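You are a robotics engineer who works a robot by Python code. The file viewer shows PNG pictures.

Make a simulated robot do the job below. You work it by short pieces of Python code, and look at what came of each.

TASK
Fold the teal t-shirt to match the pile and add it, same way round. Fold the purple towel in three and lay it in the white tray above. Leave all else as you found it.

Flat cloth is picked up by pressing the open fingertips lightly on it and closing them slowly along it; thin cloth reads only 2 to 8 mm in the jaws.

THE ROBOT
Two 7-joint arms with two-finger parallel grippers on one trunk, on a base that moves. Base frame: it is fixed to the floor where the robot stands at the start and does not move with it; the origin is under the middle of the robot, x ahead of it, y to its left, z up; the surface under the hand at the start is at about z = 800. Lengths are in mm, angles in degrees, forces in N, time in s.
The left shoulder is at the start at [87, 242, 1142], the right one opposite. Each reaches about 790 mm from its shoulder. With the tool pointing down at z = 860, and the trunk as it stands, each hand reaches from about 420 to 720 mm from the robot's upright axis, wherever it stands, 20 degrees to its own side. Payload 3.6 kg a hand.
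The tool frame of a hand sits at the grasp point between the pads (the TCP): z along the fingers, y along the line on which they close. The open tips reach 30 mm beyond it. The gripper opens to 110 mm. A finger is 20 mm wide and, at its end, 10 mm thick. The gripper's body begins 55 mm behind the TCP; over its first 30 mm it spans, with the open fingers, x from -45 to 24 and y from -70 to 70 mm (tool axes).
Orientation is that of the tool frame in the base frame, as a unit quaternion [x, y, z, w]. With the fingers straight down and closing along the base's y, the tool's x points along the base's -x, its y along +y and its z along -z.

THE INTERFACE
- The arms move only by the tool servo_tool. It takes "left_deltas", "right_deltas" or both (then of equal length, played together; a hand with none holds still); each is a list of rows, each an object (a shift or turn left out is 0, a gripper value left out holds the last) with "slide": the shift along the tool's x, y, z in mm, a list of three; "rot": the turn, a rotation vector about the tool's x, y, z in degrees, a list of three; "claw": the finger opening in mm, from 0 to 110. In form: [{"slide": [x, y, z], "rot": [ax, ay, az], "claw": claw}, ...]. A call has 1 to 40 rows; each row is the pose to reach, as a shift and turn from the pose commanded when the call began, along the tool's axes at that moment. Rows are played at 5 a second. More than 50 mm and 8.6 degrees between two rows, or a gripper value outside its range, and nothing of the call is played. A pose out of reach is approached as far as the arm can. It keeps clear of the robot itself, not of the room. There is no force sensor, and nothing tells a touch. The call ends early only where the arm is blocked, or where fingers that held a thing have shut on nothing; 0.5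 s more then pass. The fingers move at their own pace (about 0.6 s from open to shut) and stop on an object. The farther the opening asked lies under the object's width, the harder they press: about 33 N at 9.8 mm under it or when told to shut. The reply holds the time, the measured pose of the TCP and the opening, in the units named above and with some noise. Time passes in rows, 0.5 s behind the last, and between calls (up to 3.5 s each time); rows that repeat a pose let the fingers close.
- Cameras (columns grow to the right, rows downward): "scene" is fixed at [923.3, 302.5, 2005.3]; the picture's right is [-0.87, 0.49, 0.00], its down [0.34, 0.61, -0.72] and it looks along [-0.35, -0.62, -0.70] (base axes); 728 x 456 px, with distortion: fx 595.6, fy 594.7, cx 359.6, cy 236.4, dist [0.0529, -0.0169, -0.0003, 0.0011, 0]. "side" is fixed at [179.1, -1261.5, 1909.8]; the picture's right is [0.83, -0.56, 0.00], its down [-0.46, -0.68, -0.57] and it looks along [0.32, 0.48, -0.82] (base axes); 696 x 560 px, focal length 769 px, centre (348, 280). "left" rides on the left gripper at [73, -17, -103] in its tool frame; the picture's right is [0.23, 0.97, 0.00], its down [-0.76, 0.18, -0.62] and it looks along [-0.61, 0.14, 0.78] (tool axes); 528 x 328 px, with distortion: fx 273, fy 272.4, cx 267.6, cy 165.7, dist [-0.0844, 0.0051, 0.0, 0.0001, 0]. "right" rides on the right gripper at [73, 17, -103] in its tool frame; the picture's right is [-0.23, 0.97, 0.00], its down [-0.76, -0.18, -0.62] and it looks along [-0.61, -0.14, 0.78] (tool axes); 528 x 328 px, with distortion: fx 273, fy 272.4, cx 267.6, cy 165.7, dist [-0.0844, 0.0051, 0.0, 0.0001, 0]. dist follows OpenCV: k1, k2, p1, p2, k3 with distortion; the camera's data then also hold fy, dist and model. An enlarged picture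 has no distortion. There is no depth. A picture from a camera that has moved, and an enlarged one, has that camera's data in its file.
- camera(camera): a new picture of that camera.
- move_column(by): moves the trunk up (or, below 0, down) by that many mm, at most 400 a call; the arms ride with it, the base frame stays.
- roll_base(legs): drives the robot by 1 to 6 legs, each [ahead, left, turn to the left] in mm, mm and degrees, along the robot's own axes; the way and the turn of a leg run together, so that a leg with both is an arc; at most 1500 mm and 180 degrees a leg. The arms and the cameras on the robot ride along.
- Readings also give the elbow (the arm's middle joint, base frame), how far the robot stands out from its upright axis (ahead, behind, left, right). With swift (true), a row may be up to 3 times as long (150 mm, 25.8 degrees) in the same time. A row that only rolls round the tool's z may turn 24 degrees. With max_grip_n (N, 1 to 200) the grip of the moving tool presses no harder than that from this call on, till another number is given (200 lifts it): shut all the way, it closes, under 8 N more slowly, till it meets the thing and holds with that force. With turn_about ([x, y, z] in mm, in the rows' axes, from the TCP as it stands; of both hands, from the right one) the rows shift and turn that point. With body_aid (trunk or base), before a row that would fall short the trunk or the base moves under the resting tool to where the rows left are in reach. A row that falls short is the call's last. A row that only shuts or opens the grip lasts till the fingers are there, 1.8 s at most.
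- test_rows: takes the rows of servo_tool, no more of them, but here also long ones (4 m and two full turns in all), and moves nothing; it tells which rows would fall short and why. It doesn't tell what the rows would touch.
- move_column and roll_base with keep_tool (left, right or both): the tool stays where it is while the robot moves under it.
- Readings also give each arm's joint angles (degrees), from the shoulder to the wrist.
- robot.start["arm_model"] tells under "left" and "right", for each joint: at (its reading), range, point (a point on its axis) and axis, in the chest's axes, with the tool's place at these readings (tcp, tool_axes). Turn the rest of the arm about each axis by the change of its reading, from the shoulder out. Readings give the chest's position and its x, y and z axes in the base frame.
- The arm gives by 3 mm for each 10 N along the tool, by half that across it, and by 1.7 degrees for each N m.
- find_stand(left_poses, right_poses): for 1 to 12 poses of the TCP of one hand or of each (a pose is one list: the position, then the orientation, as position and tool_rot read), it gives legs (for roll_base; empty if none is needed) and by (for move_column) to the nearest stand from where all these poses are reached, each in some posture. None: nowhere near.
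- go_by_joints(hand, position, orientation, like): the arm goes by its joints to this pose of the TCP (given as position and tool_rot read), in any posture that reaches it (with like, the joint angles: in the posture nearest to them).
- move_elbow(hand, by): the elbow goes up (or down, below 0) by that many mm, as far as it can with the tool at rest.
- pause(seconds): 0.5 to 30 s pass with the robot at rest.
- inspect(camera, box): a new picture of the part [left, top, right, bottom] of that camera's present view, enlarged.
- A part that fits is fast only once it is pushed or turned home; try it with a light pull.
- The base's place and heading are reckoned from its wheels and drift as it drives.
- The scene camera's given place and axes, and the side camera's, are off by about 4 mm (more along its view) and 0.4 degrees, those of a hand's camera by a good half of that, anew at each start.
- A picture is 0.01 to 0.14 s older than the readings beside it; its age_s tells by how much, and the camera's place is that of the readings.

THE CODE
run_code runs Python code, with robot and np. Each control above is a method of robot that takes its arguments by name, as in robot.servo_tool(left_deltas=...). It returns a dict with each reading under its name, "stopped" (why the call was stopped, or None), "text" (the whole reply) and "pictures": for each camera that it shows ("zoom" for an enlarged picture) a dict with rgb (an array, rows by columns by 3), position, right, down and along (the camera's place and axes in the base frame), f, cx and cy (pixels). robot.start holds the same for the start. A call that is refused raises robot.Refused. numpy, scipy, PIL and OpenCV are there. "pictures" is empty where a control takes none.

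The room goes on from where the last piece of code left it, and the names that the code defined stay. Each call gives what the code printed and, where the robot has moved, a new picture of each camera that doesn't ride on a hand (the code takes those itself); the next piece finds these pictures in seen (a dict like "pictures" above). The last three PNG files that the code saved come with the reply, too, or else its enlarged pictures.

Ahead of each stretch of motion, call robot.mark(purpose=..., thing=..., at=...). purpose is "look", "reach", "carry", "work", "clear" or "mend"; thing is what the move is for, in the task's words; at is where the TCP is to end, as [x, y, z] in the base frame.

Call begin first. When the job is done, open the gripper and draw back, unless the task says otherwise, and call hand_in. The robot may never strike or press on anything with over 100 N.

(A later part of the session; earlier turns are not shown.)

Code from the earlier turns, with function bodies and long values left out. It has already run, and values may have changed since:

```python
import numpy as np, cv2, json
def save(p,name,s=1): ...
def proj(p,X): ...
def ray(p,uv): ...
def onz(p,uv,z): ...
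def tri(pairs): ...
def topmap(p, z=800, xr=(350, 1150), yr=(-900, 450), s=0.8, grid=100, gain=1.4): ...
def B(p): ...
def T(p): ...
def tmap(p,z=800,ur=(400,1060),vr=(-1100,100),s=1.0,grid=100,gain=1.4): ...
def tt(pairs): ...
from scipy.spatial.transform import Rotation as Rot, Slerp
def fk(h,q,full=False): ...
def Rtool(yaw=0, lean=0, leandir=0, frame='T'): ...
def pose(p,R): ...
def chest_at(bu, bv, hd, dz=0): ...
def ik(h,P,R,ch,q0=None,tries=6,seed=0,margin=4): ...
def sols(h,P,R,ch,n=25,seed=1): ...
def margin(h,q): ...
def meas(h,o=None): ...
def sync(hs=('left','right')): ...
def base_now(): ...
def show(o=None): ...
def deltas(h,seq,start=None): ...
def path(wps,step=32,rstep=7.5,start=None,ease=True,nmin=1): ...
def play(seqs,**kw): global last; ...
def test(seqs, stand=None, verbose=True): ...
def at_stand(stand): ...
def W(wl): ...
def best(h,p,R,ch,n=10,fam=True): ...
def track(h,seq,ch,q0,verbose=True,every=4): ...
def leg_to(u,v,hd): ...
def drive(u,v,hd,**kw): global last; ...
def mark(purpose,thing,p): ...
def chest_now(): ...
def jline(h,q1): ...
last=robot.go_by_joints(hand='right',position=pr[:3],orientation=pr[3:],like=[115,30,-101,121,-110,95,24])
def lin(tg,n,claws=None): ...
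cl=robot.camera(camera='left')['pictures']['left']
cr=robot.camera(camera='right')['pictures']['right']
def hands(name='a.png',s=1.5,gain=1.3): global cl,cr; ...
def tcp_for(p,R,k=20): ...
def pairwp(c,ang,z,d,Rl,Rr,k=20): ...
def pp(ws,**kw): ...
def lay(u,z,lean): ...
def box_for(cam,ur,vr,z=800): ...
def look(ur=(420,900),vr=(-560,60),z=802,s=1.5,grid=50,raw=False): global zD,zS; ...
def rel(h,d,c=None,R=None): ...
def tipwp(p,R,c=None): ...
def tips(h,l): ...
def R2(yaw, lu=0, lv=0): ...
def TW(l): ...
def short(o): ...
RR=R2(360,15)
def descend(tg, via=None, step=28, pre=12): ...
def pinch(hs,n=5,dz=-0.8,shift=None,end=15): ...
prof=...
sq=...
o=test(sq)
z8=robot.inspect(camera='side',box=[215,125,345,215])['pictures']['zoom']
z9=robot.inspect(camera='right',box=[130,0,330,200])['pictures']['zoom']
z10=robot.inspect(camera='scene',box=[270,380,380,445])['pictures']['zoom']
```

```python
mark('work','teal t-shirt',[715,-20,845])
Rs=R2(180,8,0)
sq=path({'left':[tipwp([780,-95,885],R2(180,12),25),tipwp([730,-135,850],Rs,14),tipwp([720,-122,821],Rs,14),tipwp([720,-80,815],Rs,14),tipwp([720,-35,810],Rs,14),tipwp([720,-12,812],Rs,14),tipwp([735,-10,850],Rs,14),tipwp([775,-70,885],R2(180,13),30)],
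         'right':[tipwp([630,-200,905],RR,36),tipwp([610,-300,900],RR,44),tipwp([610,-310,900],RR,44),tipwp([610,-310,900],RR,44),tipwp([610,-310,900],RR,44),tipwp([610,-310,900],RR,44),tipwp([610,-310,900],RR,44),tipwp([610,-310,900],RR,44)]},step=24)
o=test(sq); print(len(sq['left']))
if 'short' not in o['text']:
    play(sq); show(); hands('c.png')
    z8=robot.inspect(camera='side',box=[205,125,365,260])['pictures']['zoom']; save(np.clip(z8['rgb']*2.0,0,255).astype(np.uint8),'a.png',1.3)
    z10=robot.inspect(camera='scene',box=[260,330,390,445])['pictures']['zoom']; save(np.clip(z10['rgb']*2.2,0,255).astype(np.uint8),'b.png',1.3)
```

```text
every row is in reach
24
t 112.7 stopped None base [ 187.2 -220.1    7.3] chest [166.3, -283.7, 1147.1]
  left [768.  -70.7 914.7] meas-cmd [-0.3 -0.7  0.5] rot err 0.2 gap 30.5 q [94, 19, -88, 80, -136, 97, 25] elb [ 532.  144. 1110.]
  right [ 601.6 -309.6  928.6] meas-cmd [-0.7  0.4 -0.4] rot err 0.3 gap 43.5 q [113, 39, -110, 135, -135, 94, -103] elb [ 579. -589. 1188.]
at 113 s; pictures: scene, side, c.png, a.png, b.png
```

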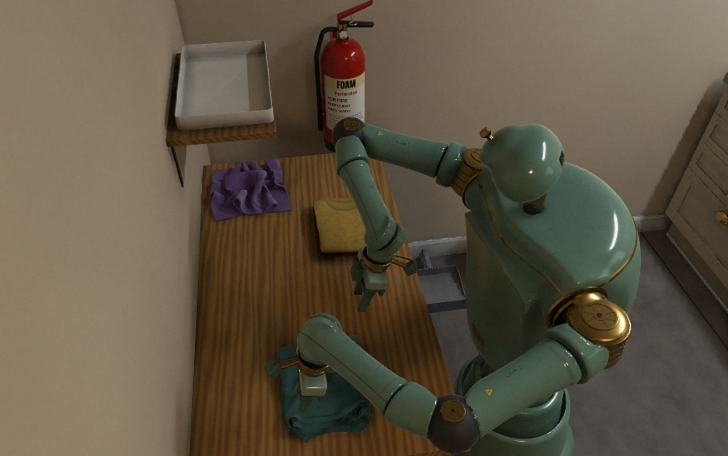

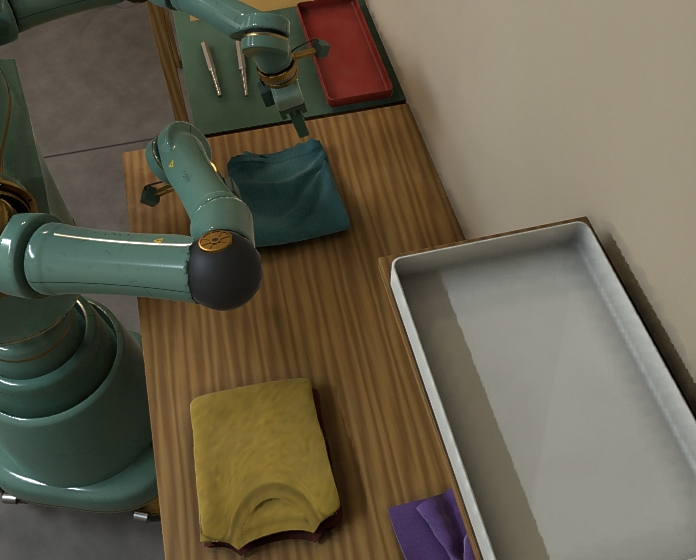

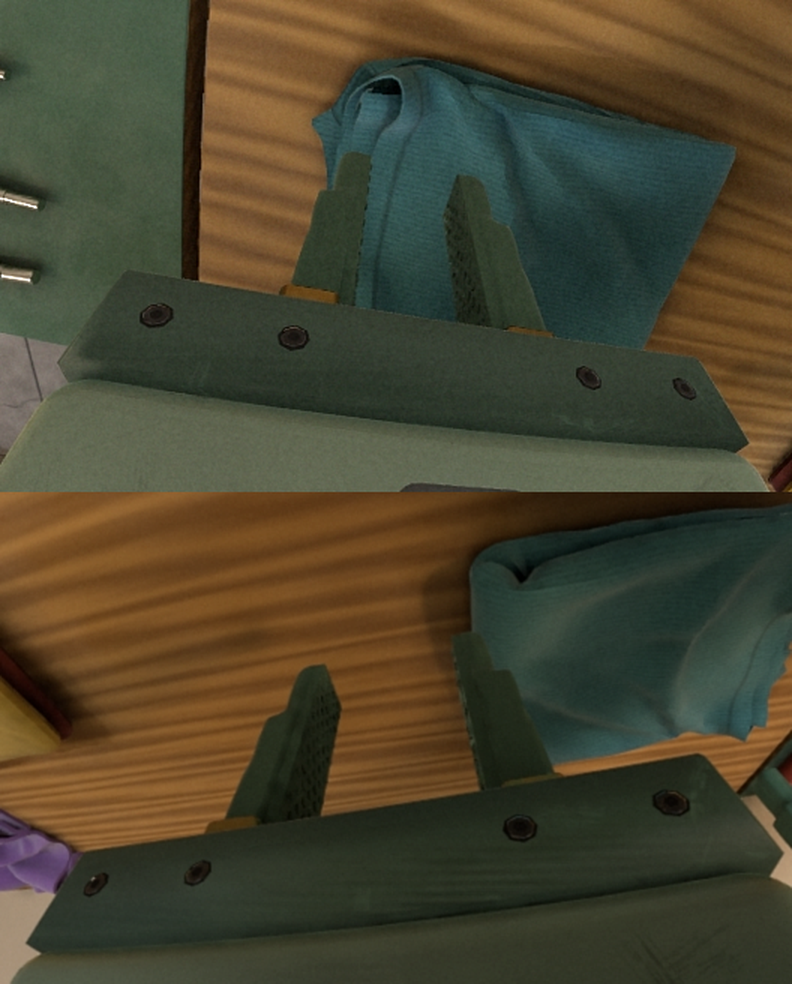

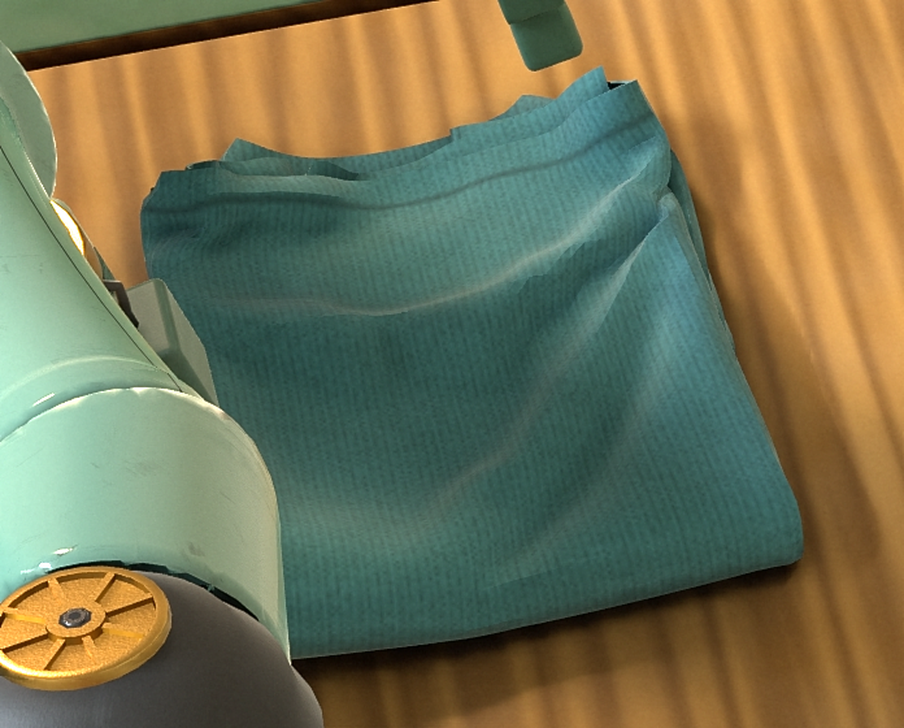

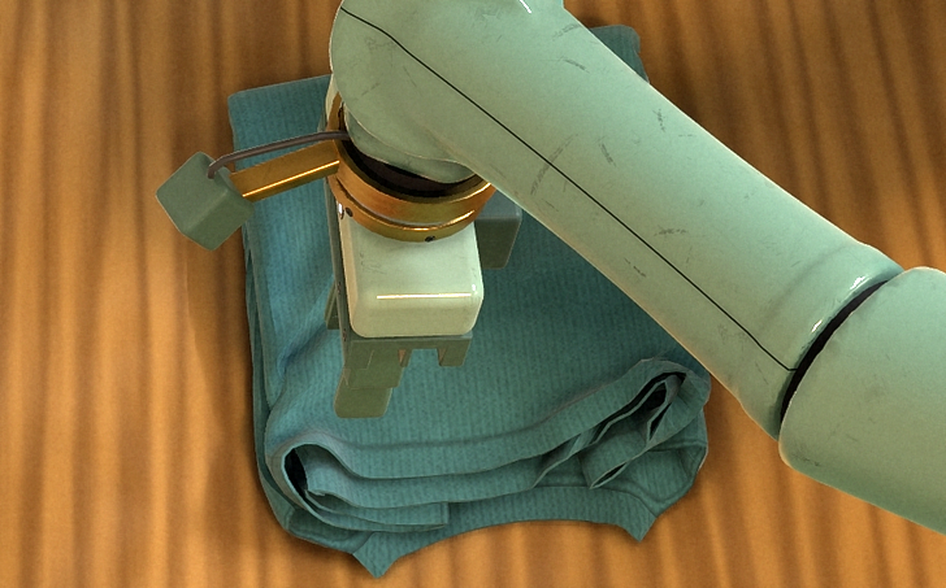

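```python
def layseq(uh,yaw,lu,lv0,lv1):
    prof=[(-815,1047,0),(-760,1010,.2),(-700,950,.45),(-640,893,.7),(-573,838,1),(-520,850,.6)]
    return TW([([uh,v,z],R2(yaw,lu,lv0+(lv1-lv0)*k)) for v,z,k in prof])
res=[]
for bu in (60,110,150):
  for hd in (0,-12,-24):
    for bv in (-520,-560,-600):
        ch=chest_at(bu,bv,hd); r=[]
        for h,uh,yaw,q0 in (('left',652,180,[110,0,-90,70,-130,100,20]),('right',500,360,[120,20,-110,110,-120,100,-100])):
            q=np.array(q0,float); w=99;em=0
            for P,R,_ in layseq(uh,yaw,18,-25,-35):
                e,q=ik(h,P,R,ch,q,1,margin=2); em=max(em,e); w=min(w,margin(h,q))
            r+=[round(em),round(w)]
        res.append((r[0]+r[2],bu,bv,hd,r))
for x in sorted(res)[:12]: print(x)
```

```text
(3, 110, -560, 0, [3, 2, 0, 2])
(4, 110, -520, -12, [0, 11, 4, 2])
(5, 60, -520, -12, [0, 6, 5, 2])
(7, 60, -600, 0, [0, 3, 7, 2])
(7, 150, -520, -12, [0, 11, 7, 2])
(9, 110, -600, 0, [0, 9, 9, 2])
(15, 150, -600, 0, [0, 11, 15, 2])
(16, 150, -560, 0, [0, 3, 16, 2])
(25, 60, -560, 0, [25, 2, 0, 2])
(31, 110, -560, -12, [0, 19, 31, 2])
(32, 60, -560, -12, [0, 17, 32, 2])
(34, 150, -560, -12, [0, 14, 34, 2])
at 113 s; pictures: none, as the robot has not moved
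```

```python
def relto(s,stand):
    bu,bv,hd=base_now(); Rz=Rot.from_euler('z',hd-stand[2],degrees=True).as_matrix()
    return [(B([bu,bv,0])+Rz@(P-B([stand[0],stand[1],0])),Rz@R,c) for P,R,c in s]
def pickseq(uh,yaw,lu):
    return TW([([uh,-250,870],R2(yaw,lu,10)),([uh,-250,803],R2(yaw,lu,12)),([uh-15,-235,930],R2(yaw,lu,-5)),([uh-50,-330,1060],R2(yaw,lu,-20))])
for pk,ld,lv1 in [((187,-290,-3),(105,-550,-3),-35),((187,-275,-6),(95,-545,-6),-35),((187,-275,-6),(95,-535,-6),-30),((187,-260,-9),(90,-525,-9),-30)]:
    o=test({'left':relto(pickseq(795,180,18),pk)+relto(layseq(652,180,18,-25,lv1),ld),'right':relto(pickseq(640,360,18),pk)+relto(layseq(500,360,18,-25,lv1),ld)},None,False)
    print(pk,ld,lv1,short(o))
```

```text
(187, -290, -3) (105, -550, -3) -35 OK
(187, -275, -6) (95, -545, -6) -35 OK
(187, -275, -6) (95, -535, -6) -30 OK
(187, -260, -9) (90, -525, -9) -30 OK
at 113 s; pictures: scene, side
```

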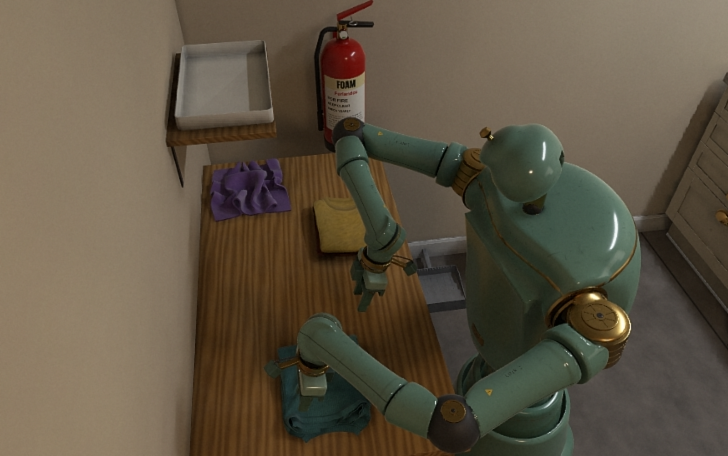

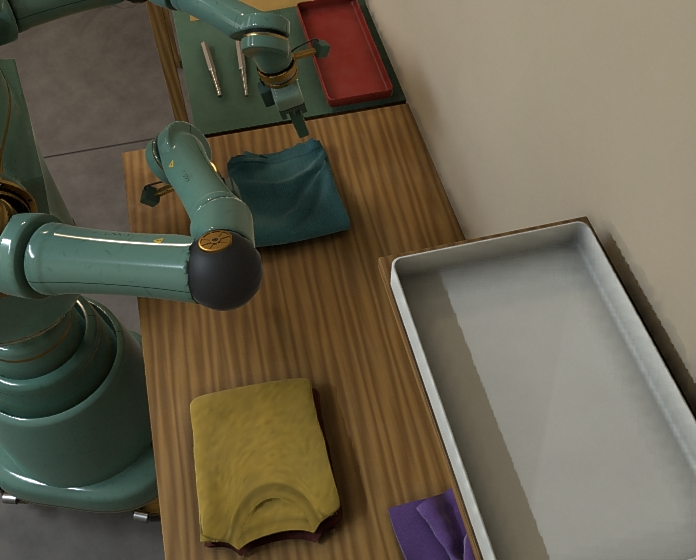

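```python
mark('reach','teal t-shirt',[786,-255,832])
drive(187,-272,-6,keep_tool='right'); hands('c.png')
save(np.hstack([tmap(cl,z=812,ur=(580,880),vr=(-360,-120),s=2,grid=50),tmap(cr,z=815,ur=(580,880),vr=(-360,-120),s=2,grid=50)]),'a.png')
zD=robot.inspect(camera='side',box=[205,125,365,260])['pictures']['zoom']; zS=robot.inspect(camera='scene',box=[260,330,390,445])['pictures']['zoom']
save(np.hstack([tmap(zS,z=812,ur=(580,880),vr=(-300,20),s=1.8,grid=50),tmap(zD,z=812,ur=(580,880),vr=(-300,20),s=1.8,grid=50)]),'b.png')
```

```text
leg [ -0.7 -52.1 -13.3]
t 115.3 stopped None base [ 184.4 -272.4   -6.3] chest [143.2, -347.3, 1146.9]
  left [ 786.5 -264.2  914.8] meas-cmd [0. 0. 0.] rot err 0.0 gap 30.5 q [94, 19, -88, 80, -136, 97, 26] elb [6.07e+02 1.00e+00 1.11e+03]
  right [ 601.5 -312.7  929.1] meas-cmd [0. 0. 0.] rot err 0.0 gap 43.5 q [110, 12, -104, 115, -130, 92, -108] elb [ 548. -592. 1186.]
at 115 s; pictures: scene, side, c.png, a.png, b.png
```

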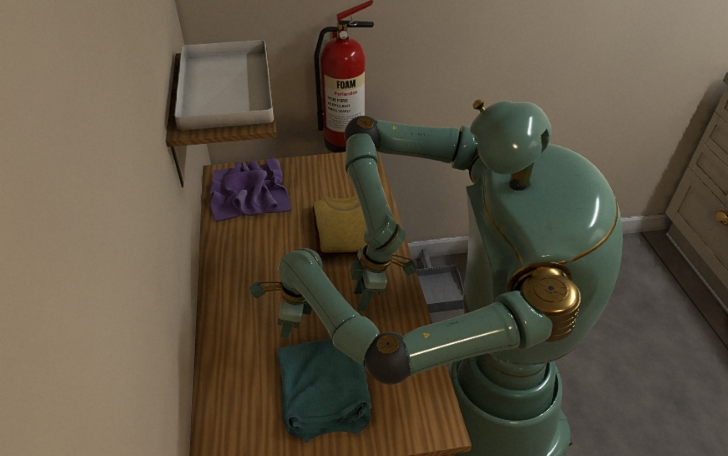

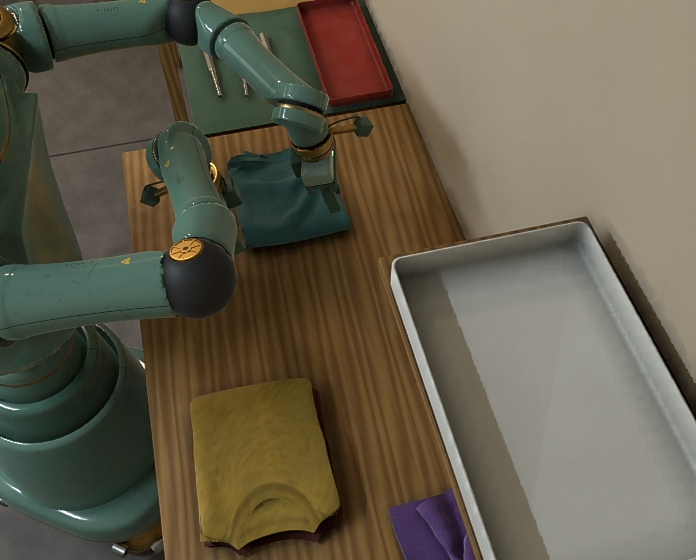

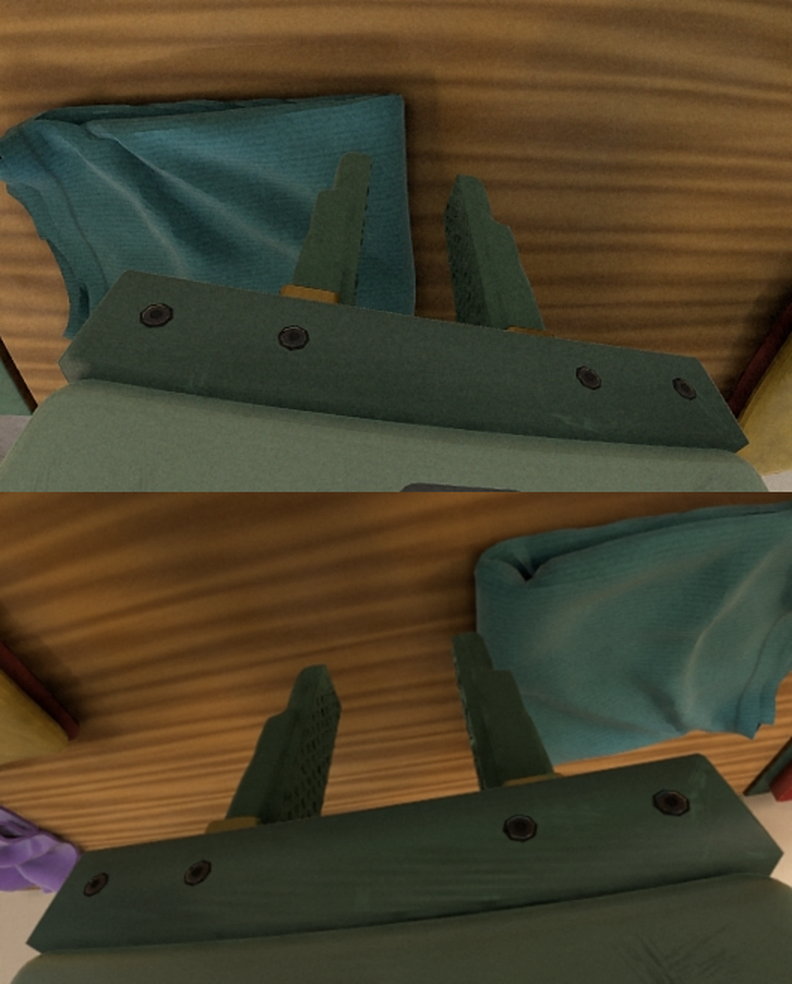

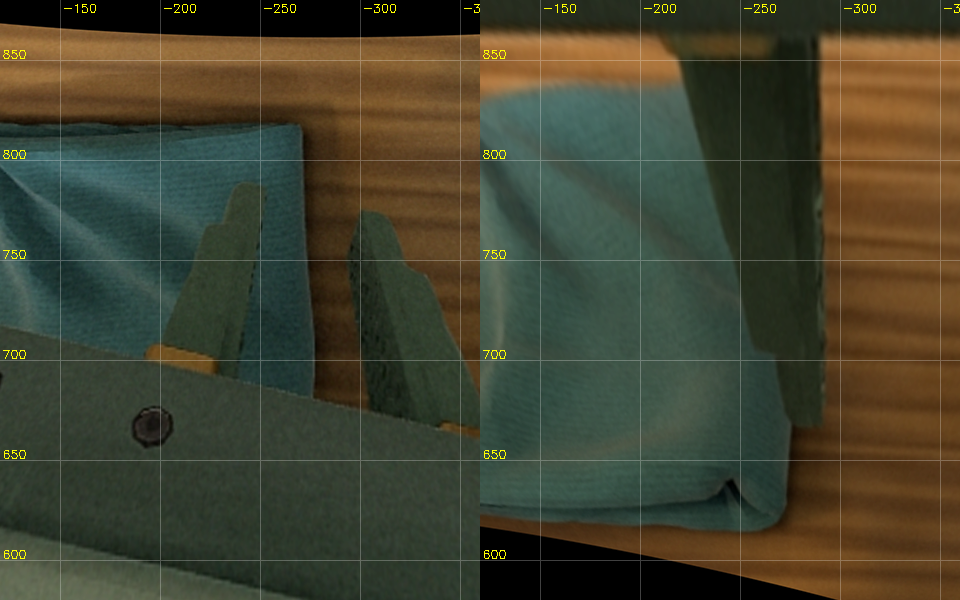

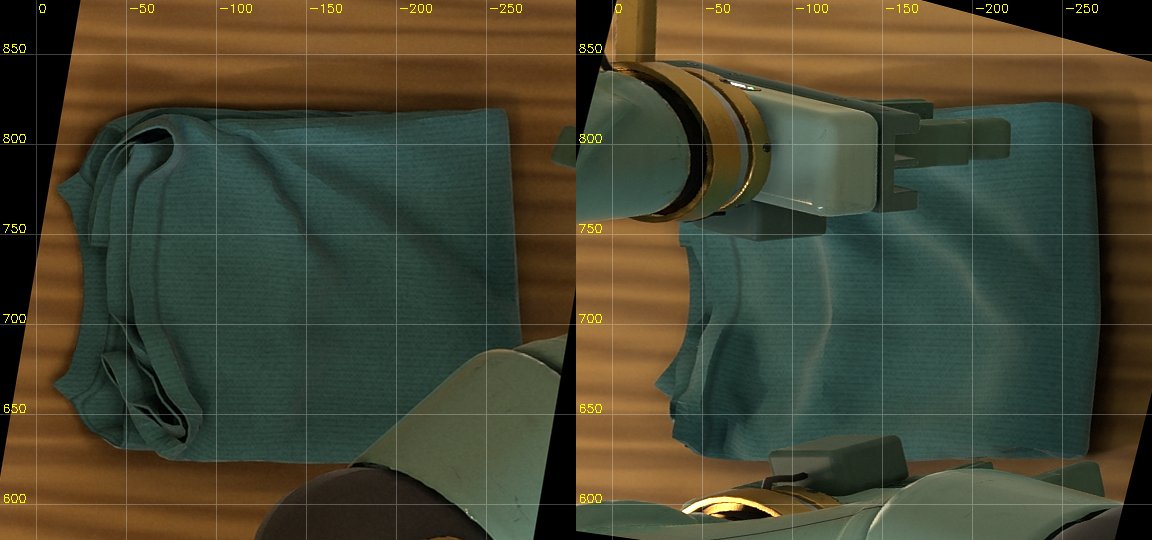

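```python
RL=R2(180,18,6); RR=R2(360,18,6)
descend({'left':([797,-255,799.5],RL,42),'right':([642,-259,804],RR,42)},pre=26); hands()
test({'left':TW([([797,-255,799],R2(180,18,16))]),'right':TW([([642,-259,803],R2(360,18,16))])});
```

```text
OK
t 117.5 stopped None base [ 184.4 -272.2   -6.3] chest [142.1, -347.1, 1148.2]
  left [ 787.5 -258.3  831.9] meas-cmd [-0.2 -0.3  4. ] rot err 0.6 gap 42.8 q [90, 14, -99, 76, -145, 91, 46] elb [ 605.  -26. 1082.]
  right [ 632.7 -261.4  836.4] meas-cmd [-0.1  0.6  4. ] rot err 0.8 gap 43.8 q [96, 5, -110, 102, -141, 79, -102] elb [ 555. -555. 1112.]
every row is in reach
at 117 s; pictures: scene, side, a.png
```

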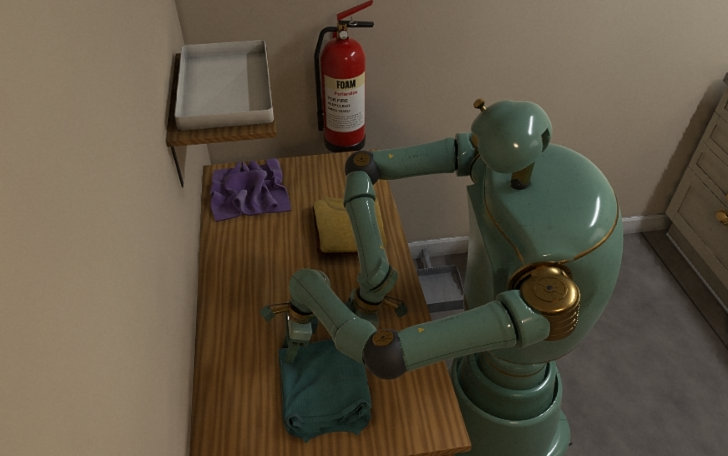

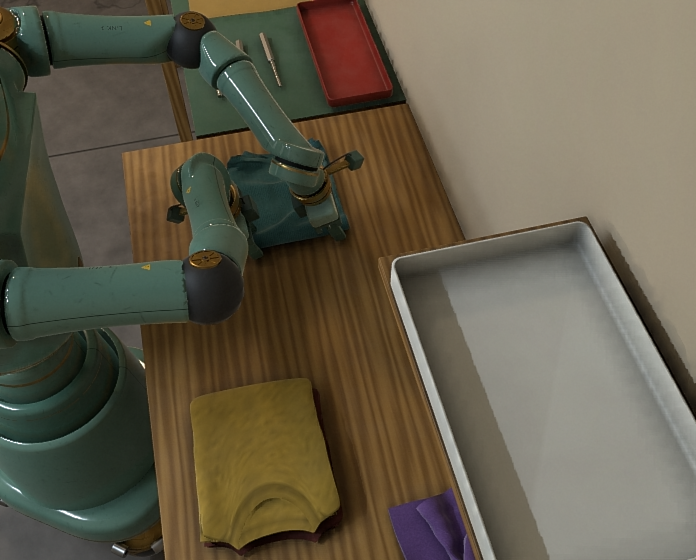

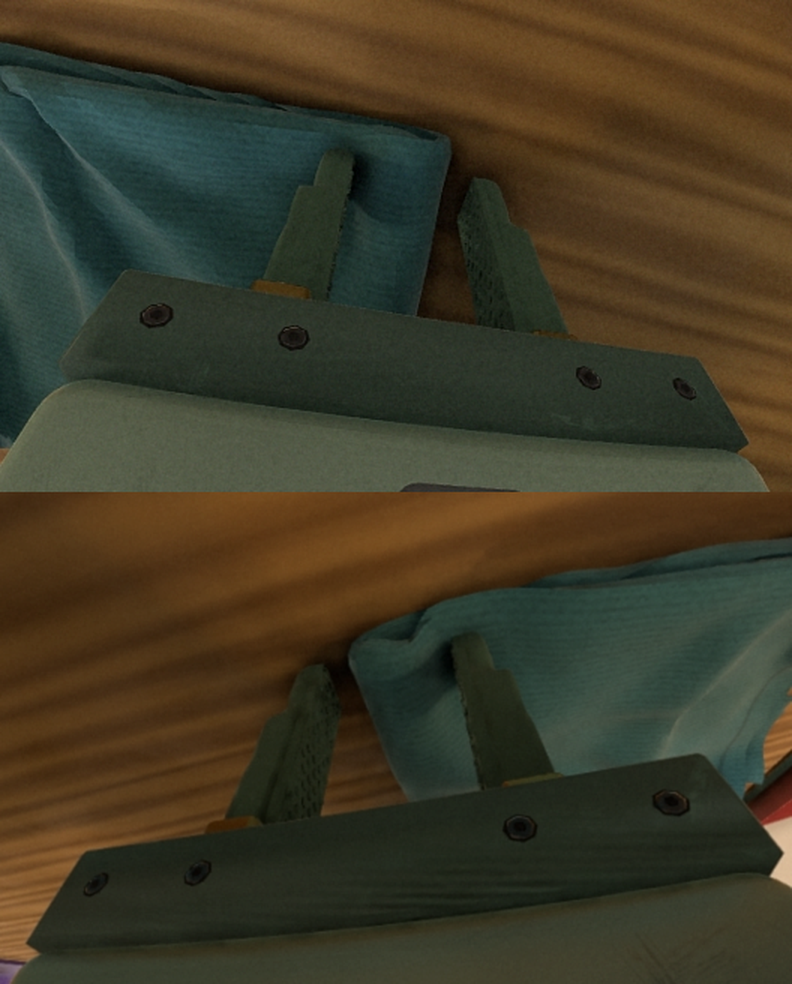

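```python
prof=[(37,7),(32,8.5),(27,10),(22,12),(17,14),(0,16),(0,16),(0,16)]
sq={'left':tips('left',[([797,-255,800],R2(180,18,lv),c) for c,lv in prof]),'right':tips('right',[([642,-259,804.5],R2(360,18,lv),c) for c,lv in prof])}
play(sq); show(); hands('c.png')
zD=robot.inspect(camera='side',box=[205,125,385,280])['pictures']['zoom']; save(np.clip(zD['rgb']*2.0,0,255).astype(np.uint8),'a.png',1.3)
```

```text
t 119.2 stopped None base [ 184.4 -272.4   -6.3] chest [141.7, -347.0, 1147.9]
  left [ 787.  -263.9  832. ] meas-cmd [-0.7 -1.1  4.6] rot err 0.5 gap 7.2 q [92, 6, -105, 69, -145, 98, 42] elb [ 606.  -66. 1093.]
  right [ 632.2 -266.1  836.5] meas-cmd [-0.5  0.8  4.6] rot err 0.6 gap 8.5 q [92, 13, -107, 106, -144, 71, -98] elb [ 546. -593. 1091.]
at 119 s; pictures: scene, side, c.png, a.png
```

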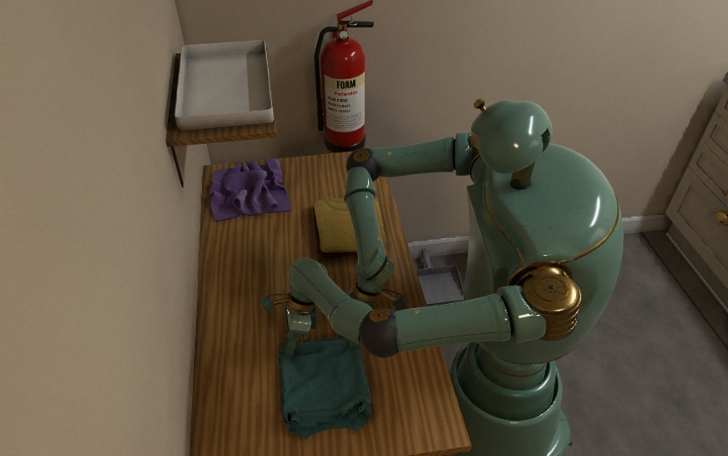

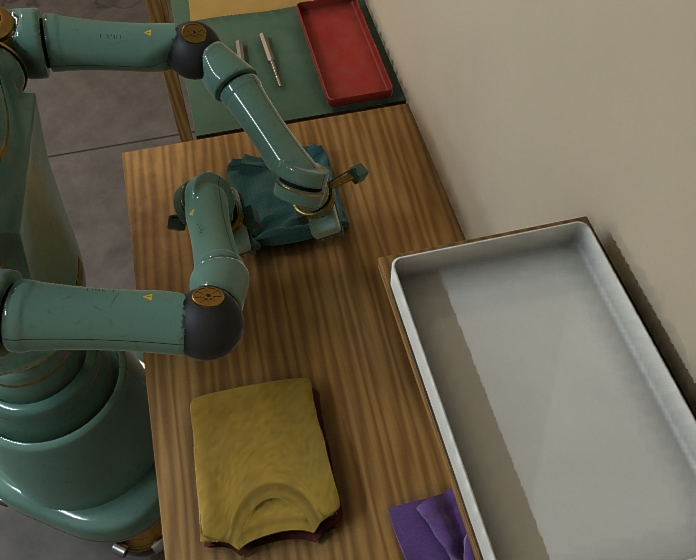

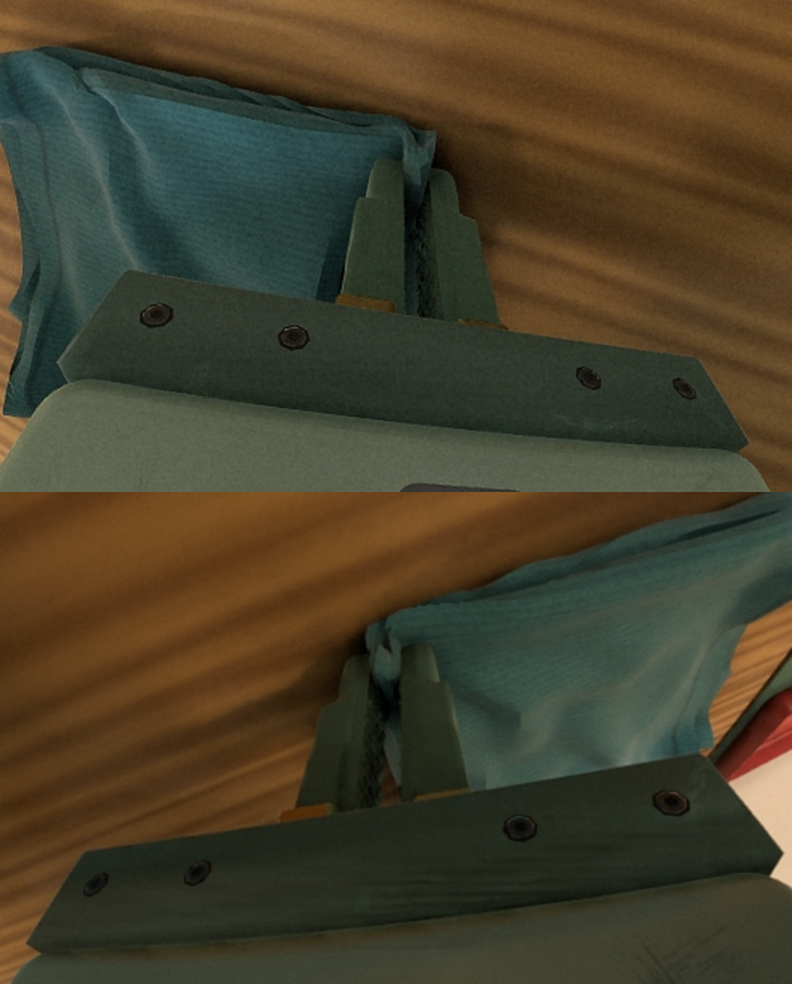

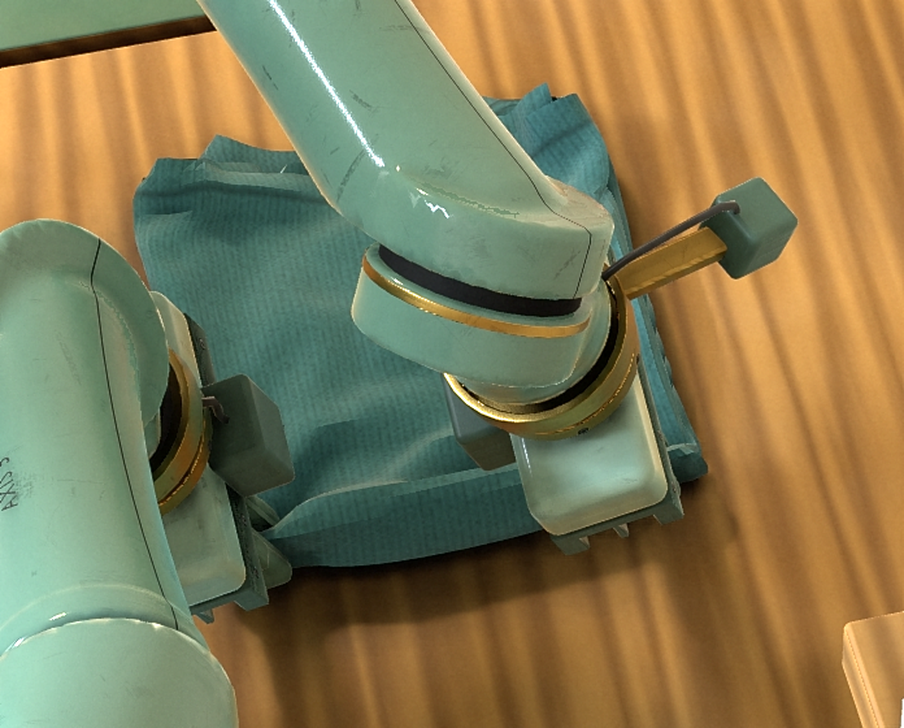

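```python
mark('carry','teal t-shirt',[645,-560,862])
def both(v,z,lv,uc,d=155,dvr=-4,dzr=4,lu=18):
    return tipwp([uc+d/2,v,z],R2(180,lu,lv)),tipwp([uc-d/2,v+dvr,z+dzr],R2(360,lu,lv))
ws=[both(-248,835,12,719.5),both(-225,920,2,715),both(-235,1020,-10,700),both(-320,1072,-20,668)]
sq=pp(ws,step=24); o=test(sq)
if 'short' not in o['text']:
    play(sq); show(); hands('c.png')
    zD=robot.inspect(camera='side',box=[150,60,400,320])['pictures']['zoom']; save(np.clip(zD['rgb']*1.8,0,255).astype(np.uint8),'a.png',1.3)
    zS=robot.inspect(camera='scene',box=[250,180,450,400])['pictures']['zoom']; save(np.clip(zS['rgb']*1.8,0,255).astype(np.uint8),'b.png',1.3)
```

```text
every row is in reach
t 122.9 stopped None base [ 184.3 -272.3   -6.3] chest [143.0, -347.3, 1147.9]
  left [ 735.7 -310.5 1098. ] meas-cmd [-0.6 -0.3 -0.8] rot err 0.2 gap 6.8 q [108, 22, -77, 95, -127, 100, 52] elb [ 603.   19. 1189.]
  right [ 581.2 -314.5 1102.8] meas-cmd [-0.  -0.2 -0. ] rot err 0.1 gap 7.0 q [139, 3, -99, 107, -111, 115, -130] elb [ 496. -535. 1334.]
at 124 s; pictures: scene, side, c.png, a.png, b.png
```

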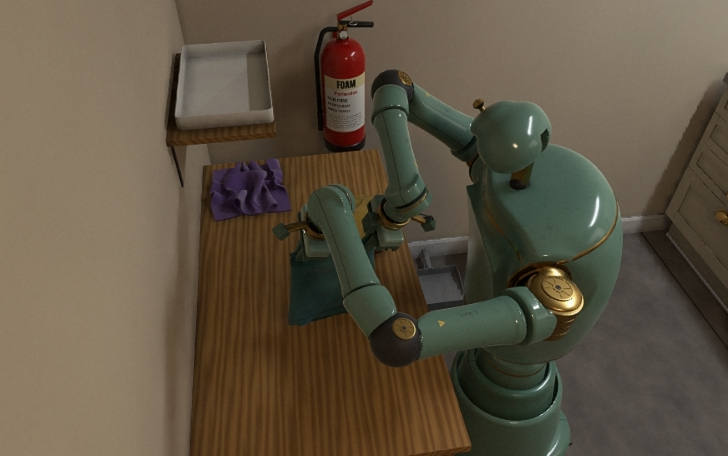

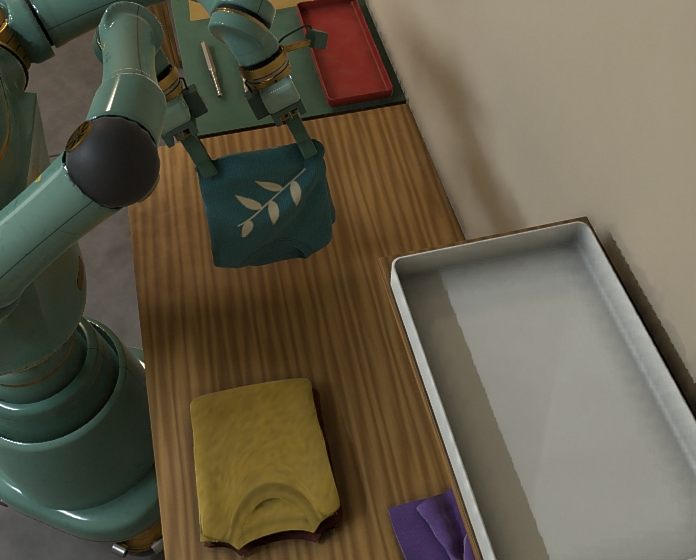

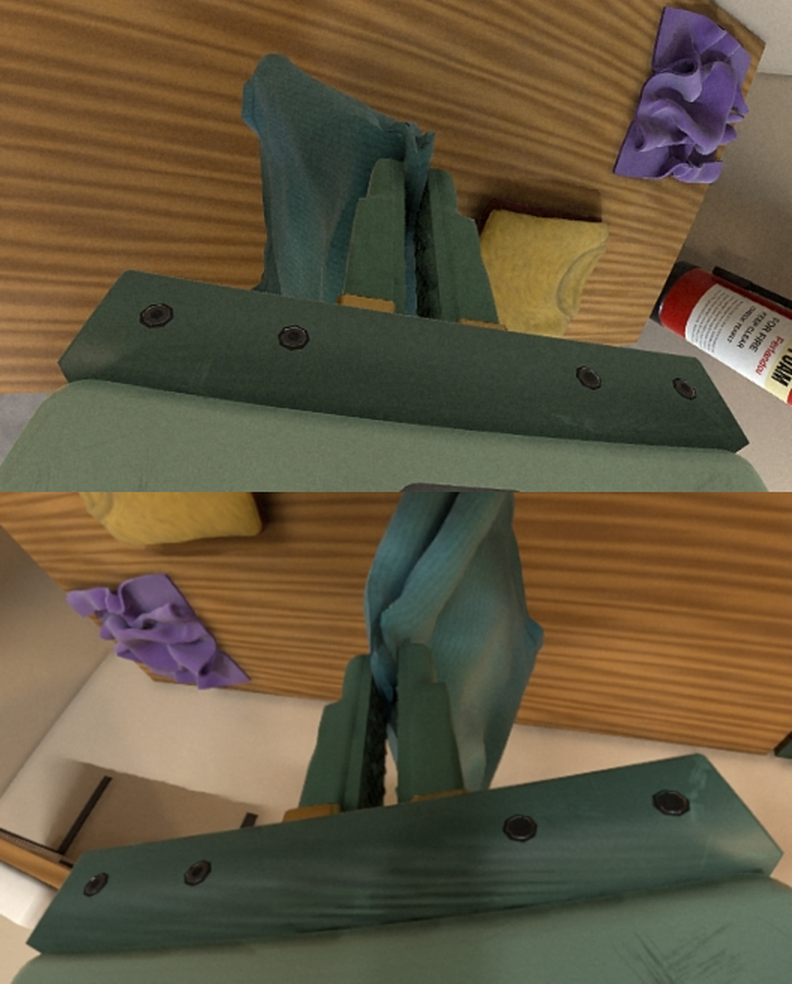

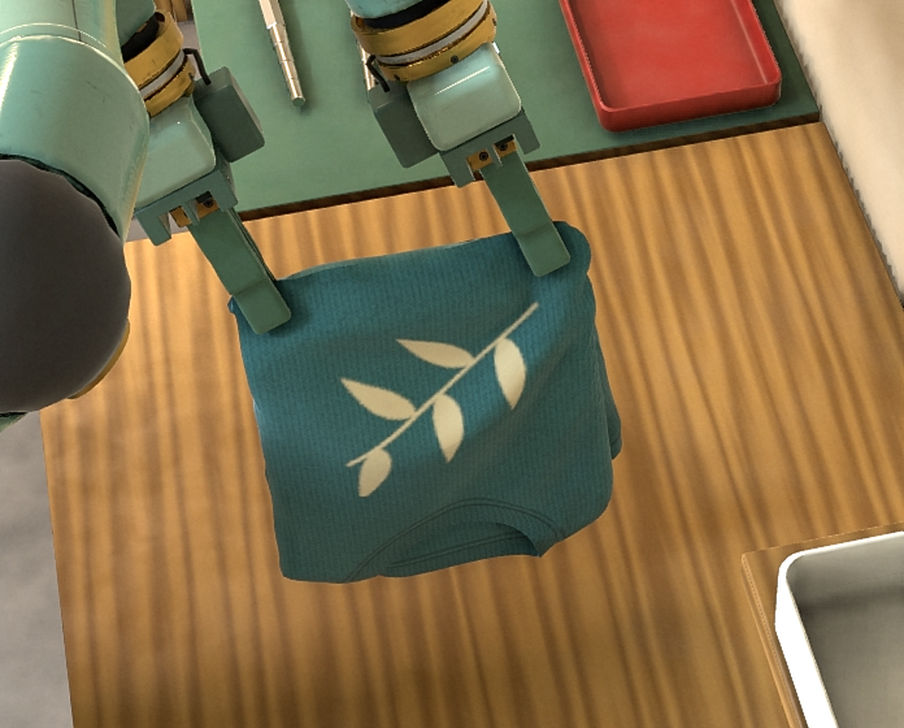

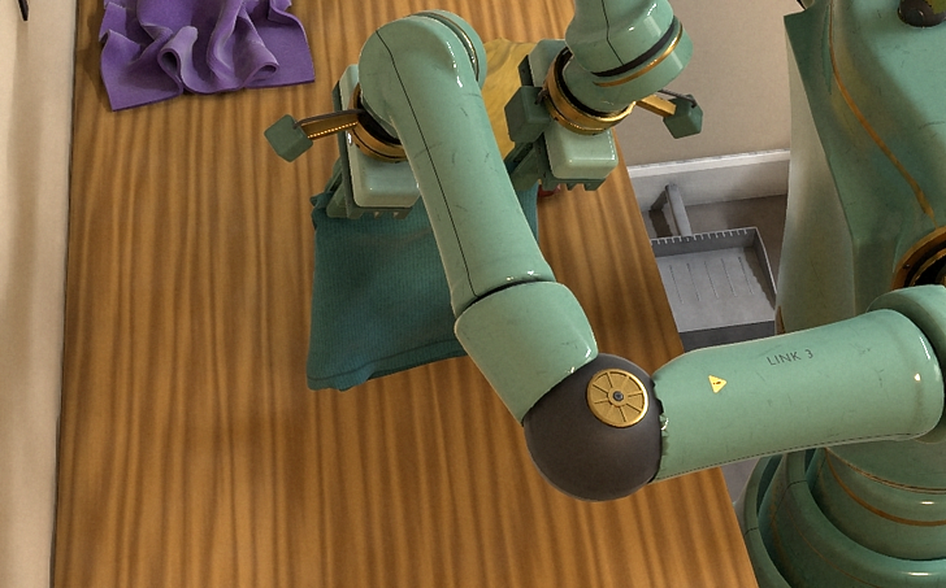

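```python
drive(100,-543,-6.3); hands('c.png')
zD=robot.inspect(camera='side',box=[130,180,400,560])['pictures']['zoom']; save(np.clip(zD['rgb']*1.8,0,255).astype(np.uint8),'a.png',1.3)
zS=robot.inspect(camera='scene',box=[280,130,450,290])['pictures']['zoom']; save(np.clip(zS['rgb']*1.8,0,255).astype(np.uint8),'b.png',1.3)
```

```text
leg [ -54.1 -278.3    0. ]
t 126.0 stopped None base [  99.4 -545.9   -5.5] chest [-30.4, -574.3, 1148.0]
  left [ 650.7 -577.7 1098.4] meas-cmd [0. 0. 0.] rot err 0.0 gap 6.8 q [108, 22, -77, 95, -127, 100, 52] elb [ 515. -250. 1189.]
  right [ 496.5 -583.2 1102.7] meas-cmd [0. 0. 0.] rot err 0.0 gap 7.0 q [139, 3, -99, 107, -111, 115, -130] elb [ 413. -804. 1334.]
at 127 s; pictures: scene, side, c.png, a.png, b.png
```

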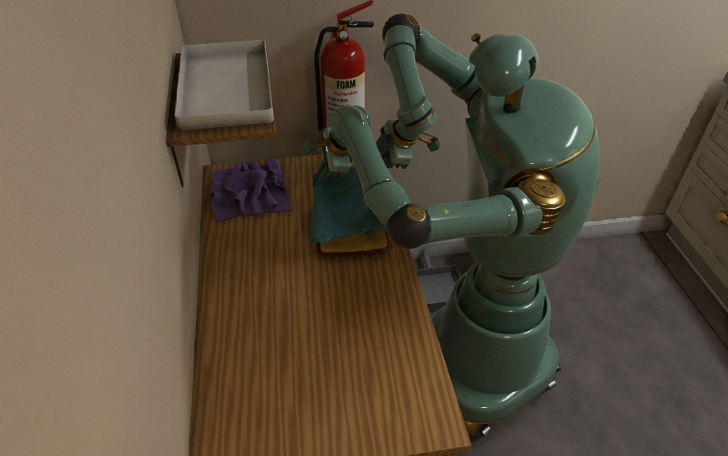

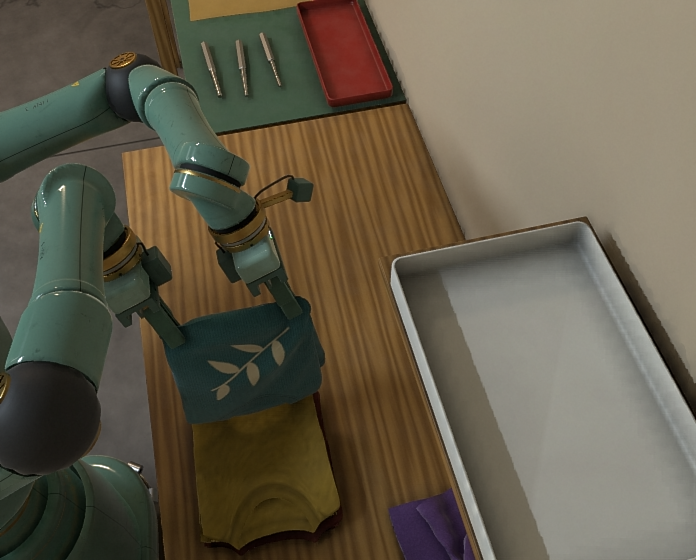

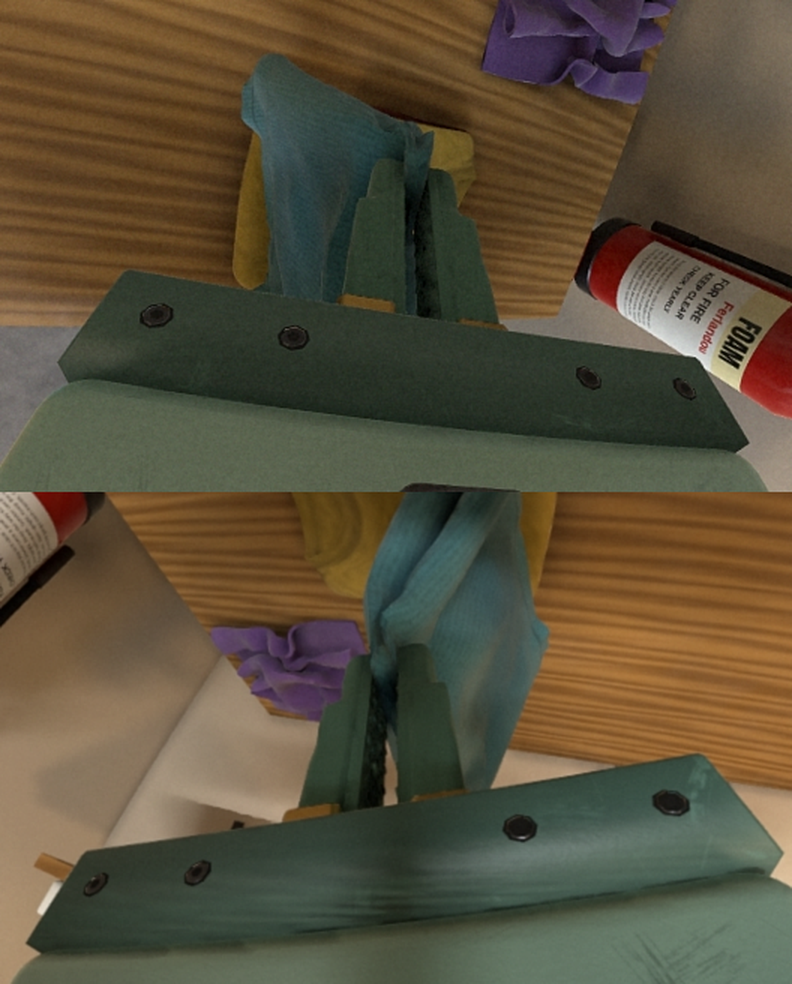

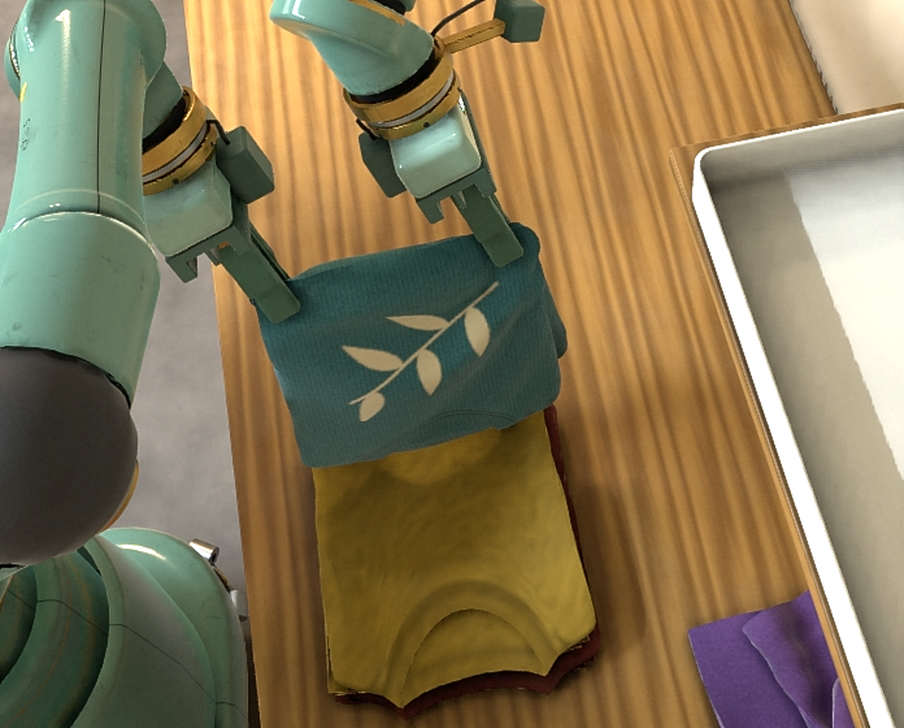

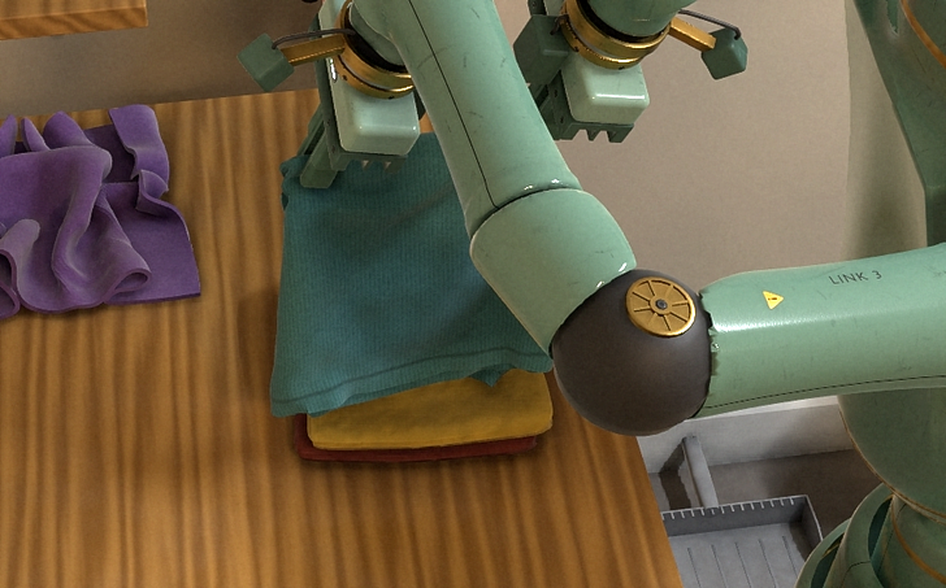

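```python
def tipof(h,side=0):
    P,R=meas(h); g=last[h+'_finger_gap']/2+10
    return P+30*R[:,2]+side*g*R[:,1]
for h in('left','right'):
    for sd in(-1,1):
        X=tipof(h,sd); print(h,sd,T(X).round(),'side',(proj(zD,X)*1.3).round(),'scene',(proj(zS,X)*1.3).round())
f=lambda a:(a[0]/1.3,a[1]/1.3)
print('hem far',tt([(zS,f((272,414))),(zD,f((566,348)))]))
print('collar near',tt([(zS,f((492,386))),(zD,f((380,461)))]))
for z in (850,865,880): print(z,'near shoulder',T(onz(zD,f((312,466)),z)).round(),'collar far',T(onz(zD,f((503,430)),z)).round(),'far shoulder',T(onz(zD,f((558,400)),z)).round())
```

```text
left -1 [ 660. -575. 1067.] side [501. 245.] scene [317. 175.]
left 1 [ 660. -600. 1076.] side [508. 268.] scene [312. 142.]
right -1 [ 506. -605. 1080.] side [276. 321.] scene [531. 110.]
right 1 [ 506. -580. 1071.] side [273. 296.] scene [538. 142.]
hem far (array([ 705., -553.,  866.]), array([0.2, 0.2]))
collar near (array([ 537., -595.,  827.]), array([5.2, 5.2]))
850 near shoulder [ 492. -598.  850.] collar far [ 642. -605.  850.] far shoulder [ 690. -589.  850.]
865 near shoulder [ 494. -606.  865.] collar far [ 642. -612.  865.] far shoulder [ 689. -597.  865.]
880 near shoulder [ 495. -613.  880.] collar far [ 641. -619.  880.] far shoulder [ 688. -605.  880.]
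at 127 s; pictures: none, as the robot has not moved
```

```python
print('camera box',tt([(zS,f((265,62))),(zD,f((522,18)))]), 'outer', T(onz(zD,f((545,22)),1215)).round(),T(onz(zS,f((238,58)),1215)).round())
prof=[(-720,1080,-23),(-845,1072,-25),(-835,1046,-25),(-790,1026,-26),(-740,1002,-27),(-690,960,-29),(-630,900,-32),(-592,860,-35),(-574,840,-36)]
ws=[both(v,z,lv,577) for v,z,lv in prof]
sq=pp(ws,step=22); o=test(sq); print(len(sq['left']))
```

```text
camera box (array([ 696., -507., 1213.]), array([1.3, 1.3])) outer [ 710. -515. 1215.] [ 710. -511. 1215.]
left hand would fall short: row 12, 13 (row 12: joint 2 at its end (1 is at the shoulder); short by 11.0 mm and 0.0 degrees; another posture of the arm reaches the last pose; with body_aid the robot looks for a place from which the rows are in reach)
31
at 127 s; pictures: scene, side
```

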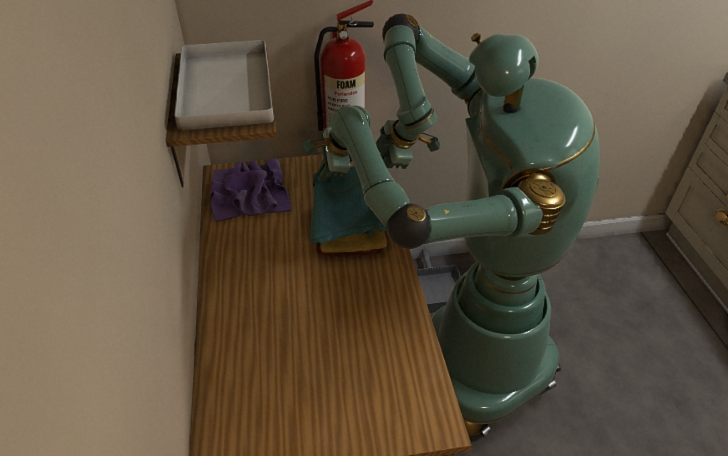

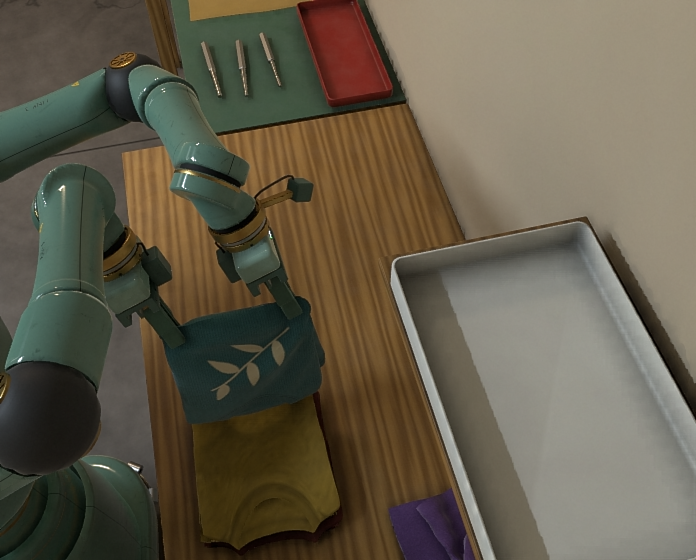

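```python
prof=[(-720,1080,-25),(-838,1072,-31),(-830,1046,-31),(-788,1026,-31),(-740,1002,-31),(-690,960,-32),(-630,900,-33),(-594,862,-35),(-576,842,-36)]
ws=[both(v,z,lv,577) for v,z,lv in prof]
sq=pp(ws,step=22); o=test(sq); print(len(sq['left']))
if 'short' not in o['text']:
    play(sq); show(); hands('c.png'); look(ur=(440,740),vr=(-840,-490),z=835,s=2.2)
```

```text
every row is in reach
30
t 133.7 stopped None base [  99.5 -545.7   -5.5] chest [-31.5, -574.4, 1148.8]
  left [ 644.5 -560.3  867.4] meas-cmd [-0.7 -1.   2.3] rot err 0.6 gap 7.2 q [71, 33, -76, 102, -139, 61, 63] elb [ 468. -188. 1015.]
  right [ 490.1 -564.1  871. ] meas-cmd [-0.1 -0.9  1.9] rot err 0.8 gap 7.5 q [110, -20, -122, 94, -130, 115, -118] elb [ 457. -692. 1179.]
at 134 s; pictures: scene, side, c.png, a.png, b.png
```

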